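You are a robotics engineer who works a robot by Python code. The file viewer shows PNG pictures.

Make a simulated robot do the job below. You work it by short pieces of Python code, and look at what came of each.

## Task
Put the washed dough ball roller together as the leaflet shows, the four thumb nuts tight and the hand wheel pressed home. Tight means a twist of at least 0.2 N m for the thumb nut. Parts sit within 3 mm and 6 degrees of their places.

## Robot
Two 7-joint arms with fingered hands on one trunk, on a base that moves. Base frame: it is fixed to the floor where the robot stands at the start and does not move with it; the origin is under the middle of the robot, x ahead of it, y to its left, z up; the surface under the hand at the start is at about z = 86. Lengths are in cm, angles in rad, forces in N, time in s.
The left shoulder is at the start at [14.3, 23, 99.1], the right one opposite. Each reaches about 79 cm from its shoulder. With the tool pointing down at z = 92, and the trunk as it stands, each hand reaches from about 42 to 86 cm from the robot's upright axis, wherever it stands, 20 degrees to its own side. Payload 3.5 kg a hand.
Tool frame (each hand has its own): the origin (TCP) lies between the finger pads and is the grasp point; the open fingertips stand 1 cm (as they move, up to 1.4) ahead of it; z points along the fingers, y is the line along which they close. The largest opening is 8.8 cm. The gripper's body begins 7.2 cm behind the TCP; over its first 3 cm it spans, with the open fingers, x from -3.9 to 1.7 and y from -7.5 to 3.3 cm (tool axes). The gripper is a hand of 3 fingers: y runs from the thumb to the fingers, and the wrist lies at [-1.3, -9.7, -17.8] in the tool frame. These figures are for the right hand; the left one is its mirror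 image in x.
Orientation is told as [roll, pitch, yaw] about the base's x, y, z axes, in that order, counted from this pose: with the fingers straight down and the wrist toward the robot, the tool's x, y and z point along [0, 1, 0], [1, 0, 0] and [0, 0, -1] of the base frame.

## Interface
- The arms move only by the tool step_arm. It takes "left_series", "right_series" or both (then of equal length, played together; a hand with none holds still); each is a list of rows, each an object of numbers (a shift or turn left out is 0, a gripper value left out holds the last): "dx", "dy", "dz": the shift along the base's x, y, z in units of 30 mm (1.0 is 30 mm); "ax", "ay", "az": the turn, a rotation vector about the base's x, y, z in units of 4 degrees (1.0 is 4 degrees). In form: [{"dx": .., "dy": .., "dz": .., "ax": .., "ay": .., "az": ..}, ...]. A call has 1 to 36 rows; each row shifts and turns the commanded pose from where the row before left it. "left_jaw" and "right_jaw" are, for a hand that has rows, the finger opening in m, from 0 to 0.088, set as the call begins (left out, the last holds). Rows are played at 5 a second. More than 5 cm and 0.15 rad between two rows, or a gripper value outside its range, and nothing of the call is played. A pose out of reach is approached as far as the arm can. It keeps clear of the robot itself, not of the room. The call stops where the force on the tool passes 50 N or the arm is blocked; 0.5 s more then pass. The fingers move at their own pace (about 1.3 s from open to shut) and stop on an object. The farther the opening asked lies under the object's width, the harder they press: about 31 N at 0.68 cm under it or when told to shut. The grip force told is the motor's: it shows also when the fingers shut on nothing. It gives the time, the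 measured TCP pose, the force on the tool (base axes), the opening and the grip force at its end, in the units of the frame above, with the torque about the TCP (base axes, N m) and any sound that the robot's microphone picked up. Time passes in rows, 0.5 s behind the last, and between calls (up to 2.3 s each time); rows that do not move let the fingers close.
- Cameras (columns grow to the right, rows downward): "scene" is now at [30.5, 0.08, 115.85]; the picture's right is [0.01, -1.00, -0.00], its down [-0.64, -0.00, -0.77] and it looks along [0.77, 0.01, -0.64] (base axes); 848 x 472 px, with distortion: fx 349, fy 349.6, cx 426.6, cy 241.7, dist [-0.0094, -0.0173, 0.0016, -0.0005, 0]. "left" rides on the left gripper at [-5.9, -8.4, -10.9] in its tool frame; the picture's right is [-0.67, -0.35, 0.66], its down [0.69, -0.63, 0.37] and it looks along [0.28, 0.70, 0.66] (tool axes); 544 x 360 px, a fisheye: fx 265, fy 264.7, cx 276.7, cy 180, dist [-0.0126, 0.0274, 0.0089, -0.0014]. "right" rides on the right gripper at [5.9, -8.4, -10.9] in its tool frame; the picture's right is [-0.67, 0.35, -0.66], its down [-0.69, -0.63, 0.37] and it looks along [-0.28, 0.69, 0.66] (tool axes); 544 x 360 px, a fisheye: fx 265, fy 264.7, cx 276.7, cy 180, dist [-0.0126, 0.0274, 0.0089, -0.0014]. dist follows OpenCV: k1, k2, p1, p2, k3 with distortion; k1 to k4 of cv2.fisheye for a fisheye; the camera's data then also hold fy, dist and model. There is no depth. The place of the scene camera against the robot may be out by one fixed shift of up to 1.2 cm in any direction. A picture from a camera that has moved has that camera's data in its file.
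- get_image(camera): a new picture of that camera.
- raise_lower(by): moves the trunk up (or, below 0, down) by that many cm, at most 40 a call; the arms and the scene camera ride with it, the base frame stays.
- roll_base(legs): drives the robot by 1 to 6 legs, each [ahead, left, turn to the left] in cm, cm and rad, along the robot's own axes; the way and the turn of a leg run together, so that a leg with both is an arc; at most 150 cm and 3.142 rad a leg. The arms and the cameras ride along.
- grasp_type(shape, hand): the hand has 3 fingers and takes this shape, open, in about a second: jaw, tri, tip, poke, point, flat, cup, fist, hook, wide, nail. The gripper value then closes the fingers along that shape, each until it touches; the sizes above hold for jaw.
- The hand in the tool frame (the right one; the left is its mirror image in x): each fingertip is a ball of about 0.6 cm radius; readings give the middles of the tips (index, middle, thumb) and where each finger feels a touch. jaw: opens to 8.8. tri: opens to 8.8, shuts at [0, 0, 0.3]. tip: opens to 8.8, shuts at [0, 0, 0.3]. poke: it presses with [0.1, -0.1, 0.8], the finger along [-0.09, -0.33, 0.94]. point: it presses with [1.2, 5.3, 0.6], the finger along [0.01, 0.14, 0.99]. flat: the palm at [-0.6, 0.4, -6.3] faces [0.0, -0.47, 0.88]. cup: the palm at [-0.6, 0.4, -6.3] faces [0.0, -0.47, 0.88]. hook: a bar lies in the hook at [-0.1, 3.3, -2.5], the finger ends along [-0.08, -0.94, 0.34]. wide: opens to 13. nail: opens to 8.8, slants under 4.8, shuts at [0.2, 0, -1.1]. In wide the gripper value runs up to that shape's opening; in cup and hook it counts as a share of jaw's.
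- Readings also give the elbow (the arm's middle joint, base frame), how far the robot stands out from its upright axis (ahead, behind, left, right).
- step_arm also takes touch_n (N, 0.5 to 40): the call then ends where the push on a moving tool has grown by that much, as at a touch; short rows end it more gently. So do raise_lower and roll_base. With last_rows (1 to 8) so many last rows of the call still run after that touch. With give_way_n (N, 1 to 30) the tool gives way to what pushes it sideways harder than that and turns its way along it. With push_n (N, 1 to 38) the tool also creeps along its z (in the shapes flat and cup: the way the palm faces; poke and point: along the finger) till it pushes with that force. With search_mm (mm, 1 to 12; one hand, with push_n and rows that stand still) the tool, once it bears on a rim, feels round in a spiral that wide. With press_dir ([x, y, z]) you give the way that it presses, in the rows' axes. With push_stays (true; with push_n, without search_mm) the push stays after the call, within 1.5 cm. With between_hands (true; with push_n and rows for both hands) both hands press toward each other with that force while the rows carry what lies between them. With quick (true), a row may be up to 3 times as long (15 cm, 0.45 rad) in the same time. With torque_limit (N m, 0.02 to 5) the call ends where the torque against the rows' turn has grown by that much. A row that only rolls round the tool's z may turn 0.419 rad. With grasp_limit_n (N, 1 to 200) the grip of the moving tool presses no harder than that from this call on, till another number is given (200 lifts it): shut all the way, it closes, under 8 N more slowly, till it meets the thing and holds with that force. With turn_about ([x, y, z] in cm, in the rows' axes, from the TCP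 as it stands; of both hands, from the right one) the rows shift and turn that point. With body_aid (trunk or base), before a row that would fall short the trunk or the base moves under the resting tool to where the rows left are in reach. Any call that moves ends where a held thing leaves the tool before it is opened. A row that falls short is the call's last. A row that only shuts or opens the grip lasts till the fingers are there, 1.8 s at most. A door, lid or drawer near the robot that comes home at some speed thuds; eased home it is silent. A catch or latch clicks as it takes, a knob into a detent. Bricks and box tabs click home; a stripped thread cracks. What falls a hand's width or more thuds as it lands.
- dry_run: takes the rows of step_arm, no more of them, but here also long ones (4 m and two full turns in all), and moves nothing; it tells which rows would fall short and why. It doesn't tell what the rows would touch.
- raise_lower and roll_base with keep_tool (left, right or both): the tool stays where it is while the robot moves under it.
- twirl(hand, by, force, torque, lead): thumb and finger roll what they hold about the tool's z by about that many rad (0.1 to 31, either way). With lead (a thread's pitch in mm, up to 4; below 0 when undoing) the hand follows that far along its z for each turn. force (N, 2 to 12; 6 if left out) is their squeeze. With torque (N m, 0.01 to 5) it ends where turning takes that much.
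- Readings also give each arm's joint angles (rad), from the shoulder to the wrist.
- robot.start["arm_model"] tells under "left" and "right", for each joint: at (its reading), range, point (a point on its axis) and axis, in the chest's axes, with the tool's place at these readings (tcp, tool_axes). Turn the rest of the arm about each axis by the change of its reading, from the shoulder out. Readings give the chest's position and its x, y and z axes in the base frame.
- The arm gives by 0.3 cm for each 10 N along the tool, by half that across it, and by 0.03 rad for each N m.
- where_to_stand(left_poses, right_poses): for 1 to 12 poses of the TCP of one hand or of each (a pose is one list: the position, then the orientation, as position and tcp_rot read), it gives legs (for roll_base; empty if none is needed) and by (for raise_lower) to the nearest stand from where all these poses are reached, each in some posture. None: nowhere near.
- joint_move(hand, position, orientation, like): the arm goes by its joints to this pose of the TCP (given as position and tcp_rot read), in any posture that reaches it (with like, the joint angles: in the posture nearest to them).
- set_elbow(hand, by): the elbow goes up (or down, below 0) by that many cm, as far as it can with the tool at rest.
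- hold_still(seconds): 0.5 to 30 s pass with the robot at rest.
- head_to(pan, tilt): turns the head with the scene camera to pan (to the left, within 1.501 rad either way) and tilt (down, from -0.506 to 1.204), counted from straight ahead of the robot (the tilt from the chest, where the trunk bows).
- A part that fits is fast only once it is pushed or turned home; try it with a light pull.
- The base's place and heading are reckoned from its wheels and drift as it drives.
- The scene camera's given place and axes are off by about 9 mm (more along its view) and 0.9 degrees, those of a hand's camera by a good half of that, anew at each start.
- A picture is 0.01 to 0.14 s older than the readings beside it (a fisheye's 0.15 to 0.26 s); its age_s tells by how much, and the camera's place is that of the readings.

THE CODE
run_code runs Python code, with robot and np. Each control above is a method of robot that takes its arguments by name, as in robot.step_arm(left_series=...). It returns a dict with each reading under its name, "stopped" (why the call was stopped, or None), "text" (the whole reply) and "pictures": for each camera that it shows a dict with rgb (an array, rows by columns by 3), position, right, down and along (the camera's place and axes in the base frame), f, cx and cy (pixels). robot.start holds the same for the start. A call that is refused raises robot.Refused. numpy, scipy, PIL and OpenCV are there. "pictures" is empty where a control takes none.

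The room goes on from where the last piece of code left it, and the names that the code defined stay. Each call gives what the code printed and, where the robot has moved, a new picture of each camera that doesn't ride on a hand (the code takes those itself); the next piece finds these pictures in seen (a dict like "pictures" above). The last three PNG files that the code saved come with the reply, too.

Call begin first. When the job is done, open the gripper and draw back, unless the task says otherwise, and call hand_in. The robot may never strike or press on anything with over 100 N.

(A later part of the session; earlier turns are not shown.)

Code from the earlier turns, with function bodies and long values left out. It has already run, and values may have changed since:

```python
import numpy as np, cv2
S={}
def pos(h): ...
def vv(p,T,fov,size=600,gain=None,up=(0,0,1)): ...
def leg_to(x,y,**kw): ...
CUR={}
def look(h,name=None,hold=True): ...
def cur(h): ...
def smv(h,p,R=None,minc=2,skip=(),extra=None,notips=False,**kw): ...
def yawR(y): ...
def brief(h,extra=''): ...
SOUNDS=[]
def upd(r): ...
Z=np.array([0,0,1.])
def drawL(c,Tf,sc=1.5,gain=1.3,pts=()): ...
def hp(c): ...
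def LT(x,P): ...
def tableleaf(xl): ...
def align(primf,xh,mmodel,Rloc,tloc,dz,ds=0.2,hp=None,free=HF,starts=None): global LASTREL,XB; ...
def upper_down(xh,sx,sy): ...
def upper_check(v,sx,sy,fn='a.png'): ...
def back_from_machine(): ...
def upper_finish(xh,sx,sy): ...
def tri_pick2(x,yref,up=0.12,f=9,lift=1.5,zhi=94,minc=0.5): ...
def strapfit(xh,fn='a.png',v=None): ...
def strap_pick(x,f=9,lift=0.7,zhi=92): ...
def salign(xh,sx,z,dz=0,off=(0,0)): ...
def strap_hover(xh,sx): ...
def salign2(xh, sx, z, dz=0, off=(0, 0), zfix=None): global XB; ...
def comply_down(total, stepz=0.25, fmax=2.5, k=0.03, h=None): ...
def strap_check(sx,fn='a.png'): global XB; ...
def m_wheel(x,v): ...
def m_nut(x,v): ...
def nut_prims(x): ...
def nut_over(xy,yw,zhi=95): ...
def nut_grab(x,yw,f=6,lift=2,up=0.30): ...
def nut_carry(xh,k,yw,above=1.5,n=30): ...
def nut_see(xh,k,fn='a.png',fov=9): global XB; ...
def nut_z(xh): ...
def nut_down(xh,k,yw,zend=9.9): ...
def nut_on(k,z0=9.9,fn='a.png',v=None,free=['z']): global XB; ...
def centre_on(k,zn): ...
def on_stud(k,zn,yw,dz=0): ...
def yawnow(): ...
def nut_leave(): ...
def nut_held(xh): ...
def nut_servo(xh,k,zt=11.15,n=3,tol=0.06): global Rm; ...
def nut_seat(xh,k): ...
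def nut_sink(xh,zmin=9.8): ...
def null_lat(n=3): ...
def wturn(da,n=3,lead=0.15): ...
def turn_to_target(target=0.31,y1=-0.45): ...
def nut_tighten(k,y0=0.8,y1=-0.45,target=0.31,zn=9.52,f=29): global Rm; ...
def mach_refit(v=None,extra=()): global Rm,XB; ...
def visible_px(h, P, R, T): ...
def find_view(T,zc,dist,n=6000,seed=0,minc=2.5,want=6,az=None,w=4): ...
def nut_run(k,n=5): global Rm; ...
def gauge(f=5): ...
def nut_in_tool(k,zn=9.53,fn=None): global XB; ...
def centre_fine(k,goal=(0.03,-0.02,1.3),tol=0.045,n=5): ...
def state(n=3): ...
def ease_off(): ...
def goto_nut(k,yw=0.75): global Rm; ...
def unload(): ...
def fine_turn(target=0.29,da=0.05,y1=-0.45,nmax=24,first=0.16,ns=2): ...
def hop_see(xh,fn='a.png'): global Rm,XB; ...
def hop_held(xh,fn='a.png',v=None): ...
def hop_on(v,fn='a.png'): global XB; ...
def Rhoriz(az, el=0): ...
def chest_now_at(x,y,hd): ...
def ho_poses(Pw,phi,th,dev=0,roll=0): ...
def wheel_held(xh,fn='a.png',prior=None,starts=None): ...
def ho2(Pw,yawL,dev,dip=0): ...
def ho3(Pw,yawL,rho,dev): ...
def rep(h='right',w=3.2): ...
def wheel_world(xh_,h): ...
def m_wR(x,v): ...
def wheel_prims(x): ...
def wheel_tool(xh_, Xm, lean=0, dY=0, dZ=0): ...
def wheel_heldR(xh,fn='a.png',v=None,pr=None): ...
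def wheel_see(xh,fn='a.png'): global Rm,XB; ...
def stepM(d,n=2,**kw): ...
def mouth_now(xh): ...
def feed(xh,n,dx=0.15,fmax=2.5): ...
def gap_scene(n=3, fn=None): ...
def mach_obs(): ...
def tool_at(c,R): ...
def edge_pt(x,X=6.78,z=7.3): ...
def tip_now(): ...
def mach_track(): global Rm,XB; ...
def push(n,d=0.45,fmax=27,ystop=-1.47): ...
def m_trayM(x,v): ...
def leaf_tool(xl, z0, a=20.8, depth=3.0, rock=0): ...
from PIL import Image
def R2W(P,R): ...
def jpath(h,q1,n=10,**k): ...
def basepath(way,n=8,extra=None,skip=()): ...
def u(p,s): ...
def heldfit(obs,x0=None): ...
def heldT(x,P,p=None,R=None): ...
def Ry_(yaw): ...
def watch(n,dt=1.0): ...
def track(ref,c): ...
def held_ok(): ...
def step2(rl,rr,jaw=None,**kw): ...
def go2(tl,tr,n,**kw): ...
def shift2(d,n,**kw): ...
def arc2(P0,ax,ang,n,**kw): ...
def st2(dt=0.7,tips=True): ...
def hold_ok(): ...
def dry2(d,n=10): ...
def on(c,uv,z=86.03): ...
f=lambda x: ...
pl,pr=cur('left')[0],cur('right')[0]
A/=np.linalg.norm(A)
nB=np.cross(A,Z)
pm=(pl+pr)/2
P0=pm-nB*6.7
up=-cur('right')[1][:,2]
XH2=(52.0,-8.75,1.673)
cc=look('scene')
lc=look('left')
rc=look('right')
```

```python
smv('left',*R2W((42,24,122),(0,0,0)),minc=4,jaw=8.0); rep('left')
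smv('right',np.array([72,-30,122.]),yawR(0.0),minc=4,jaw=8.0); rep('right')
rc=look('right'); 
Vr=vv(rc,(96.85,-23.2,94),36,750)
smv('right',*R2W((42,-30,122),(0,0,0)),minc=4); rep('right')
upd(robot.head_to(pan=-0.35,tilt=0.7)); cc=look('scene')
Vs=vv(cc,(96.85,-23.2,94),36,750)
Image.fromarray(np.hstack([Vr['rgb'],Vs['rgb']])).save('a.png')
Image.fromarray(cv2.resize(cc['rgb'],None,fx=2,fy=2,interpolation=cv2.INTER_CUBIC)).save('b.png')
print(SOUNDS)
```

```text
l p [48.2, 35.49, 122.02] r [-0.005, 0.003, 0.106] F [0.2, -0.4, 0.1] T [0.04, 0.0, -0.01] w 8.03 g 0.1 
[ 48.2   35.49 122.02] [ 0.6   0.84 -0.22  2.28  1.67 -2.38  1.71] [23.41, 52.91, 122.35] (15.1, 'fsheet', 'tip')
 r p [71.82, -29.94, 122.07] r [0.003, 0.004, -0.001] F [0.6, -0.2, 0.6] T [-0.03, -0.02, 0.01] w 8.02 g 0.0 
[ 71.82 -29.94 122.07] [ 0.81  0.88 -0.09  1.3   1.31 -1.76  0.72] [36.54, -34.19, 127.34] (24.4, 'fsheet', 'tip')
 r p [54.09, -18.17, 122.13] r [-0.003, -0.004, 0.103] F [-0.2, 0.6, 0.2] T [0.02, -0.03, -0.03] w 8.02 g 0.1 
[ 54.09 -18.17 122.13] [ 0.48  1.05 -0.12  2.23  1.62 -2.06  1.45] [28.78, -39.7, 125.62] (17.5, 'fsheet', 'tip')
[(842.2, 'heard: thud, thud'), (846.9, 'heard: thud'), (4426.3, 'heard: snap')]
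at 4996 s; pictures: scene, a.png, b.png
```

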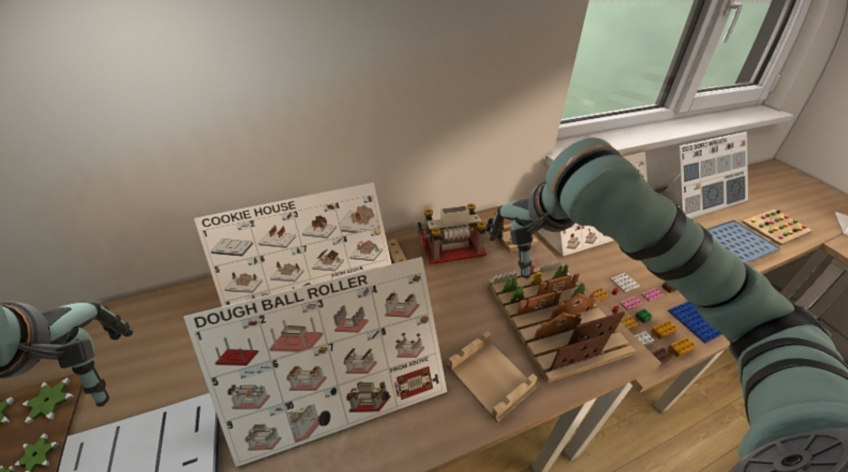

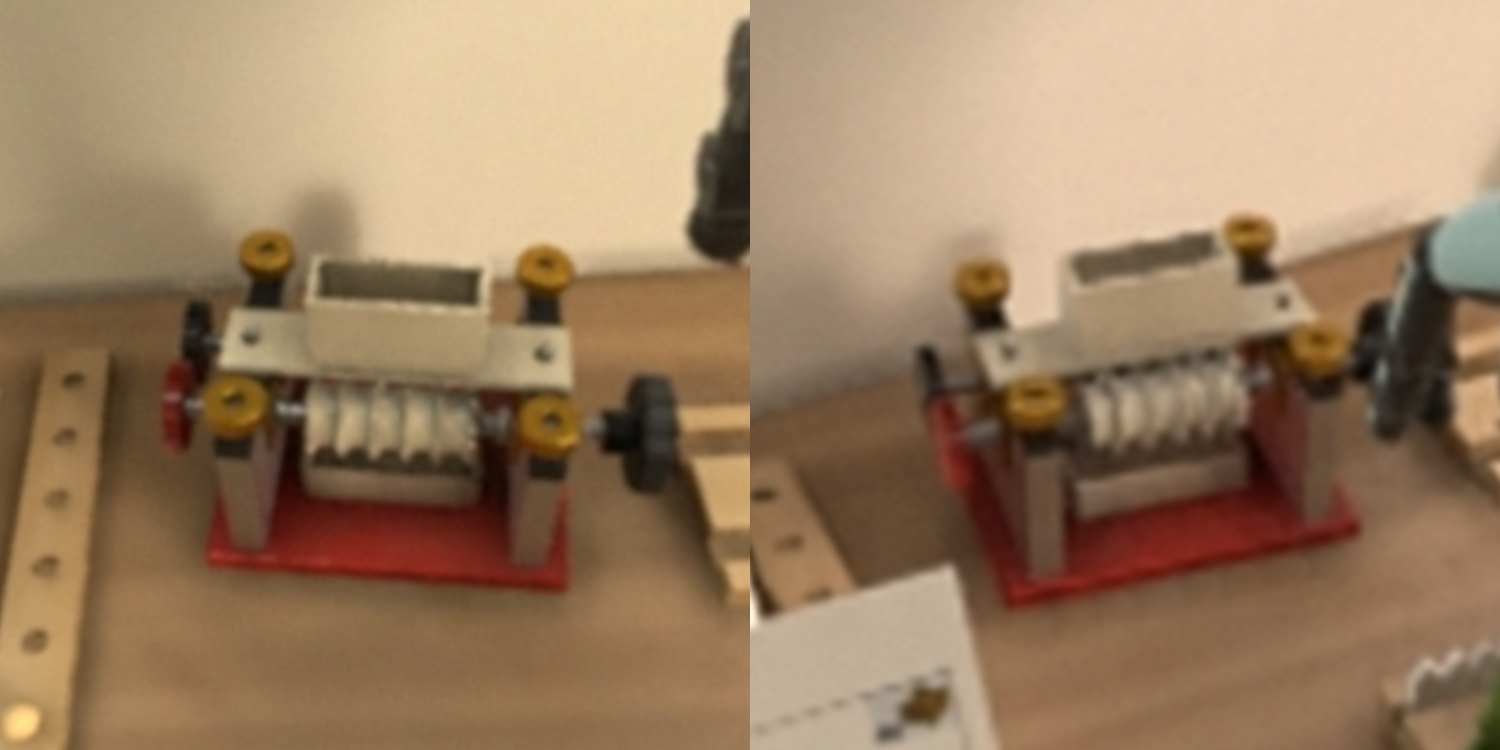

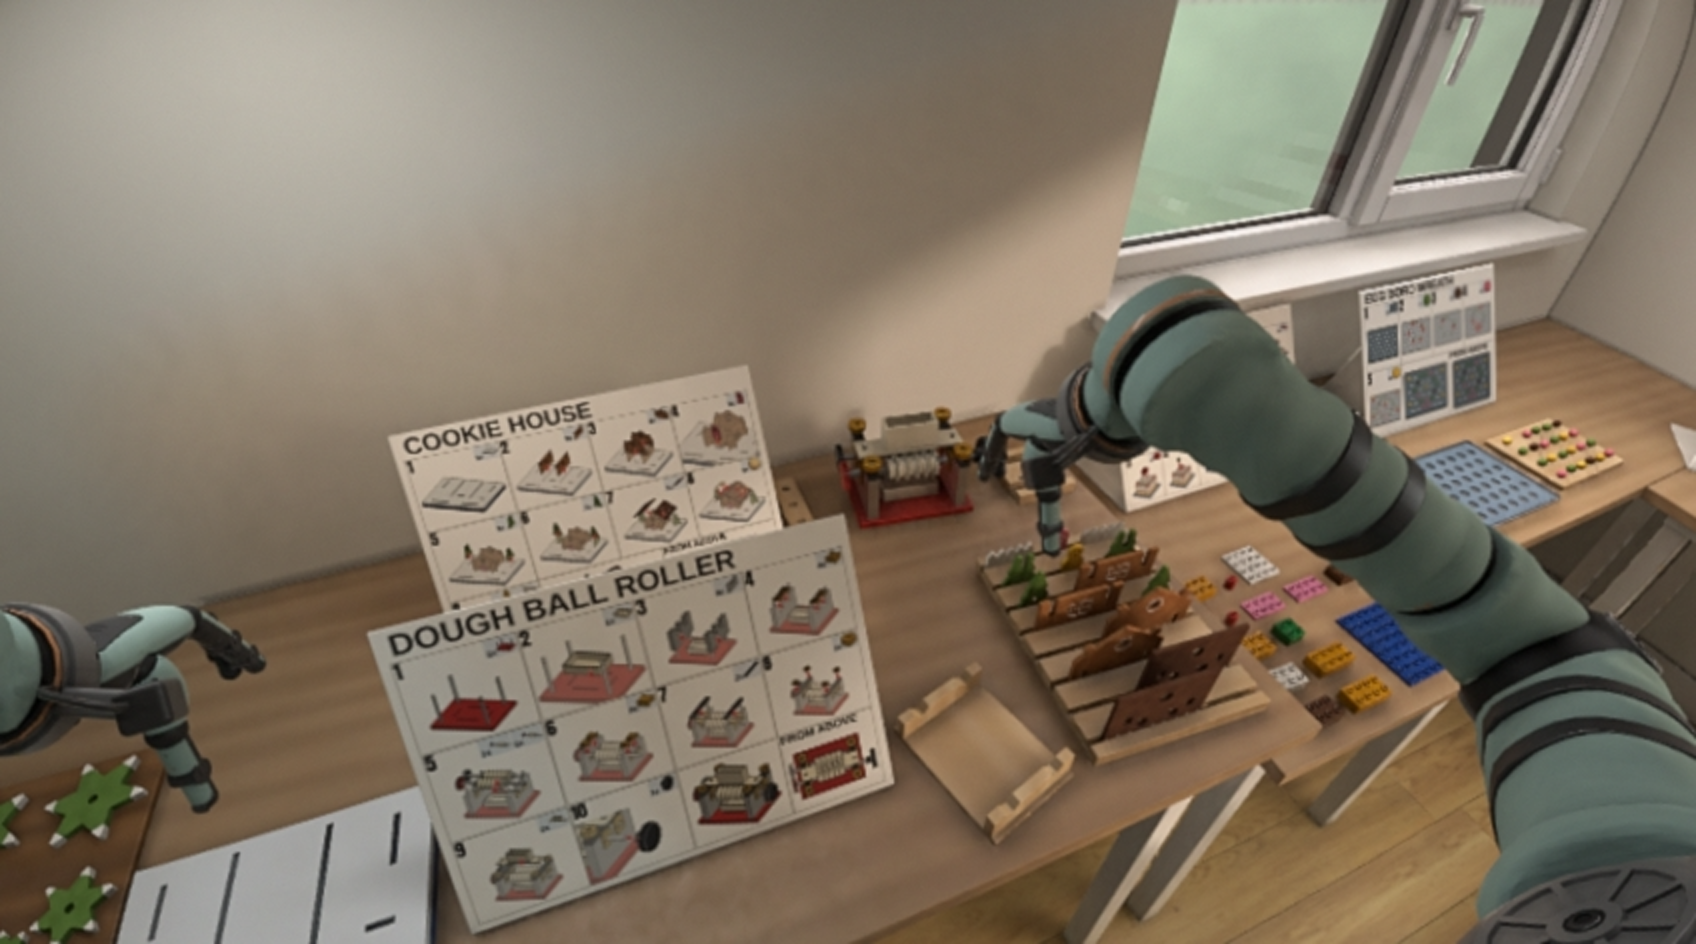

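```python
b0=tuple(S['robot x, y, heading'])
m=basepath([b0,(-11,8,b0[2])])
if m>8: leg_to(-11,8); CUR.clear()
upd(robot.head_to(pan=-0.1,tilt=0.62)); upd(robot.hold_still(seconds=2)); cc=look('scene'); brief('left'); brief('right')
Image.fromarray(cv2.resize(cc['rgb'],None,fx=2,fy=2,interpolation=cv2.INTER_CUBIC)).save('b.png')
```

```text
(-11, 8, 0.104) {'left': (13.3, 'fsheet', 'tip'), 'right': (16.0, 'fsheet', 'tip')}
 l p [28.32, 36.17, 122.0] r [-0.003, 0.002, 0.108] F [-0.9, 0.5, 0.1] T [0.02, -0.03, 0.0] w 8.03 g 0.0 
 r p [34.4, -17.4, 122.08] r [-0.003, -0.002, 0.104] F [-0.1, 0.8, -0.1] T [0.03, -0.01, 0.01] w 8.02 g 0.1
at 5001 s; pictures: scene, b.png
```

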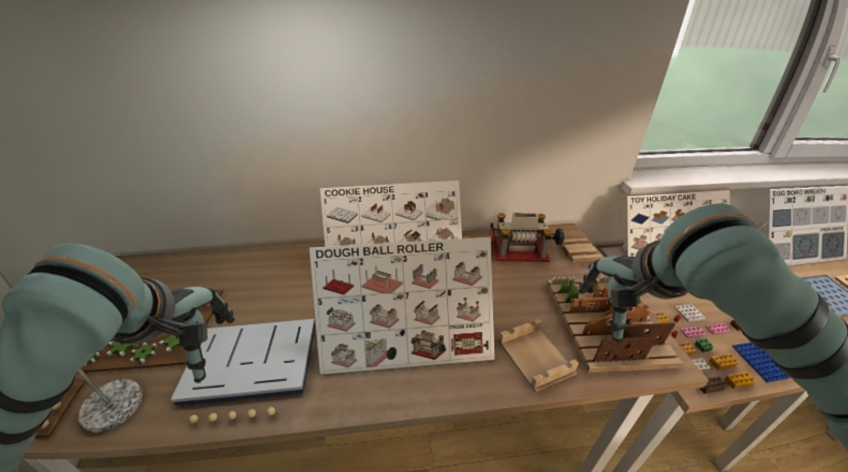

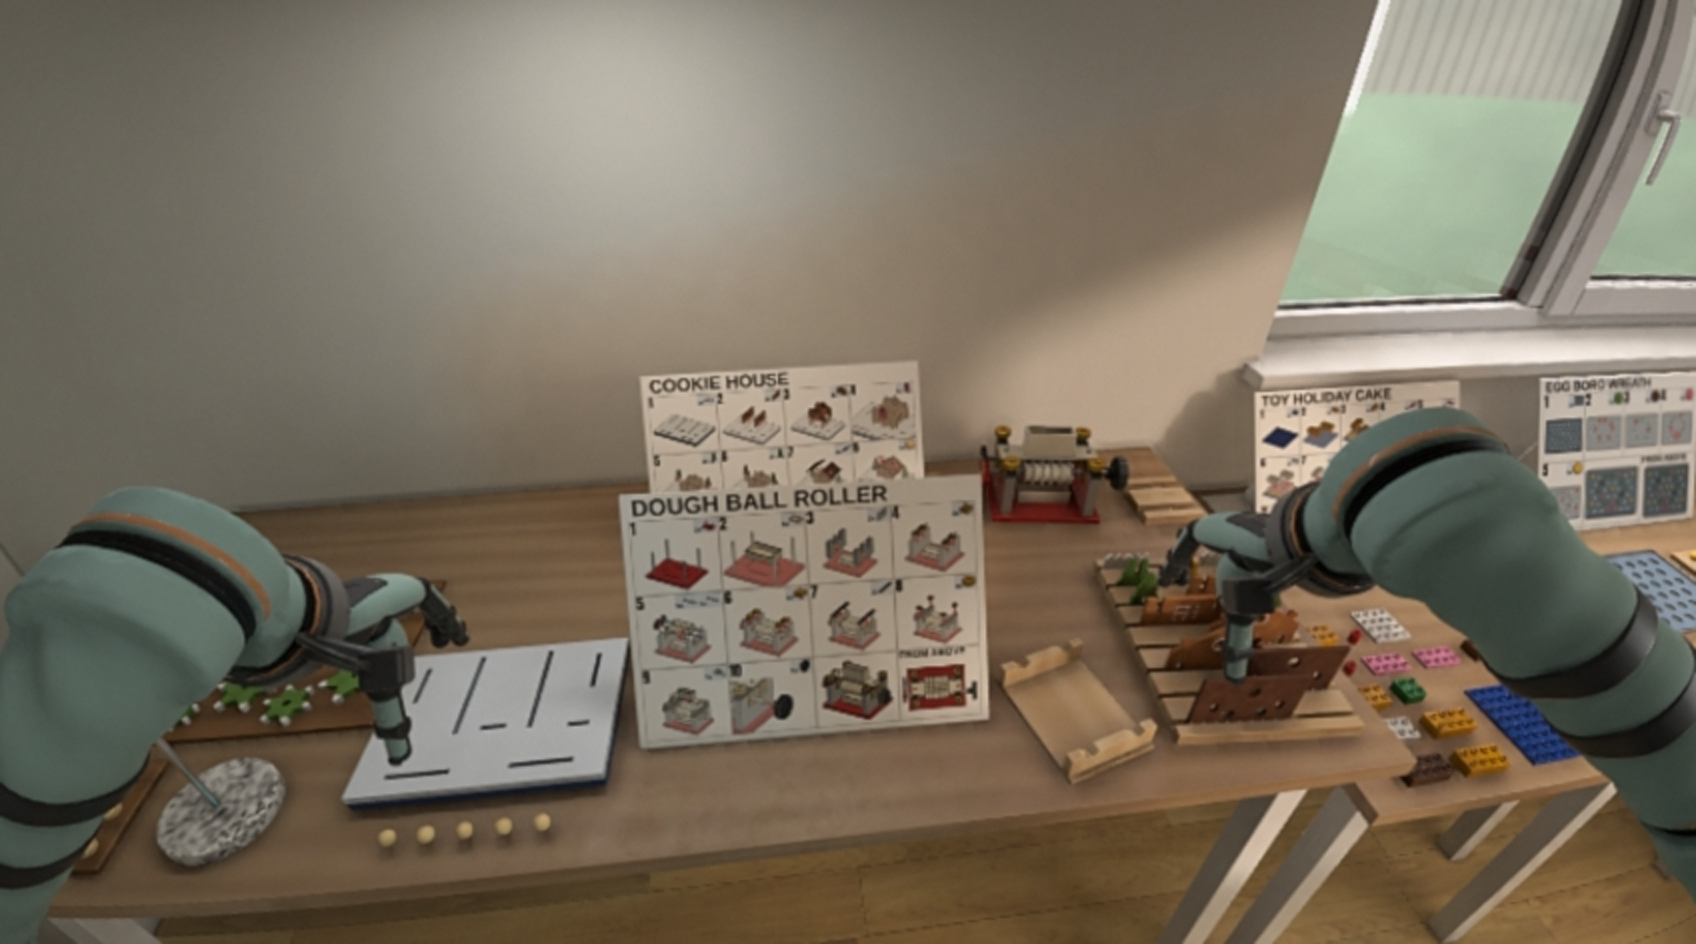

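Request:
hand_in()

```text
Handed in.
```

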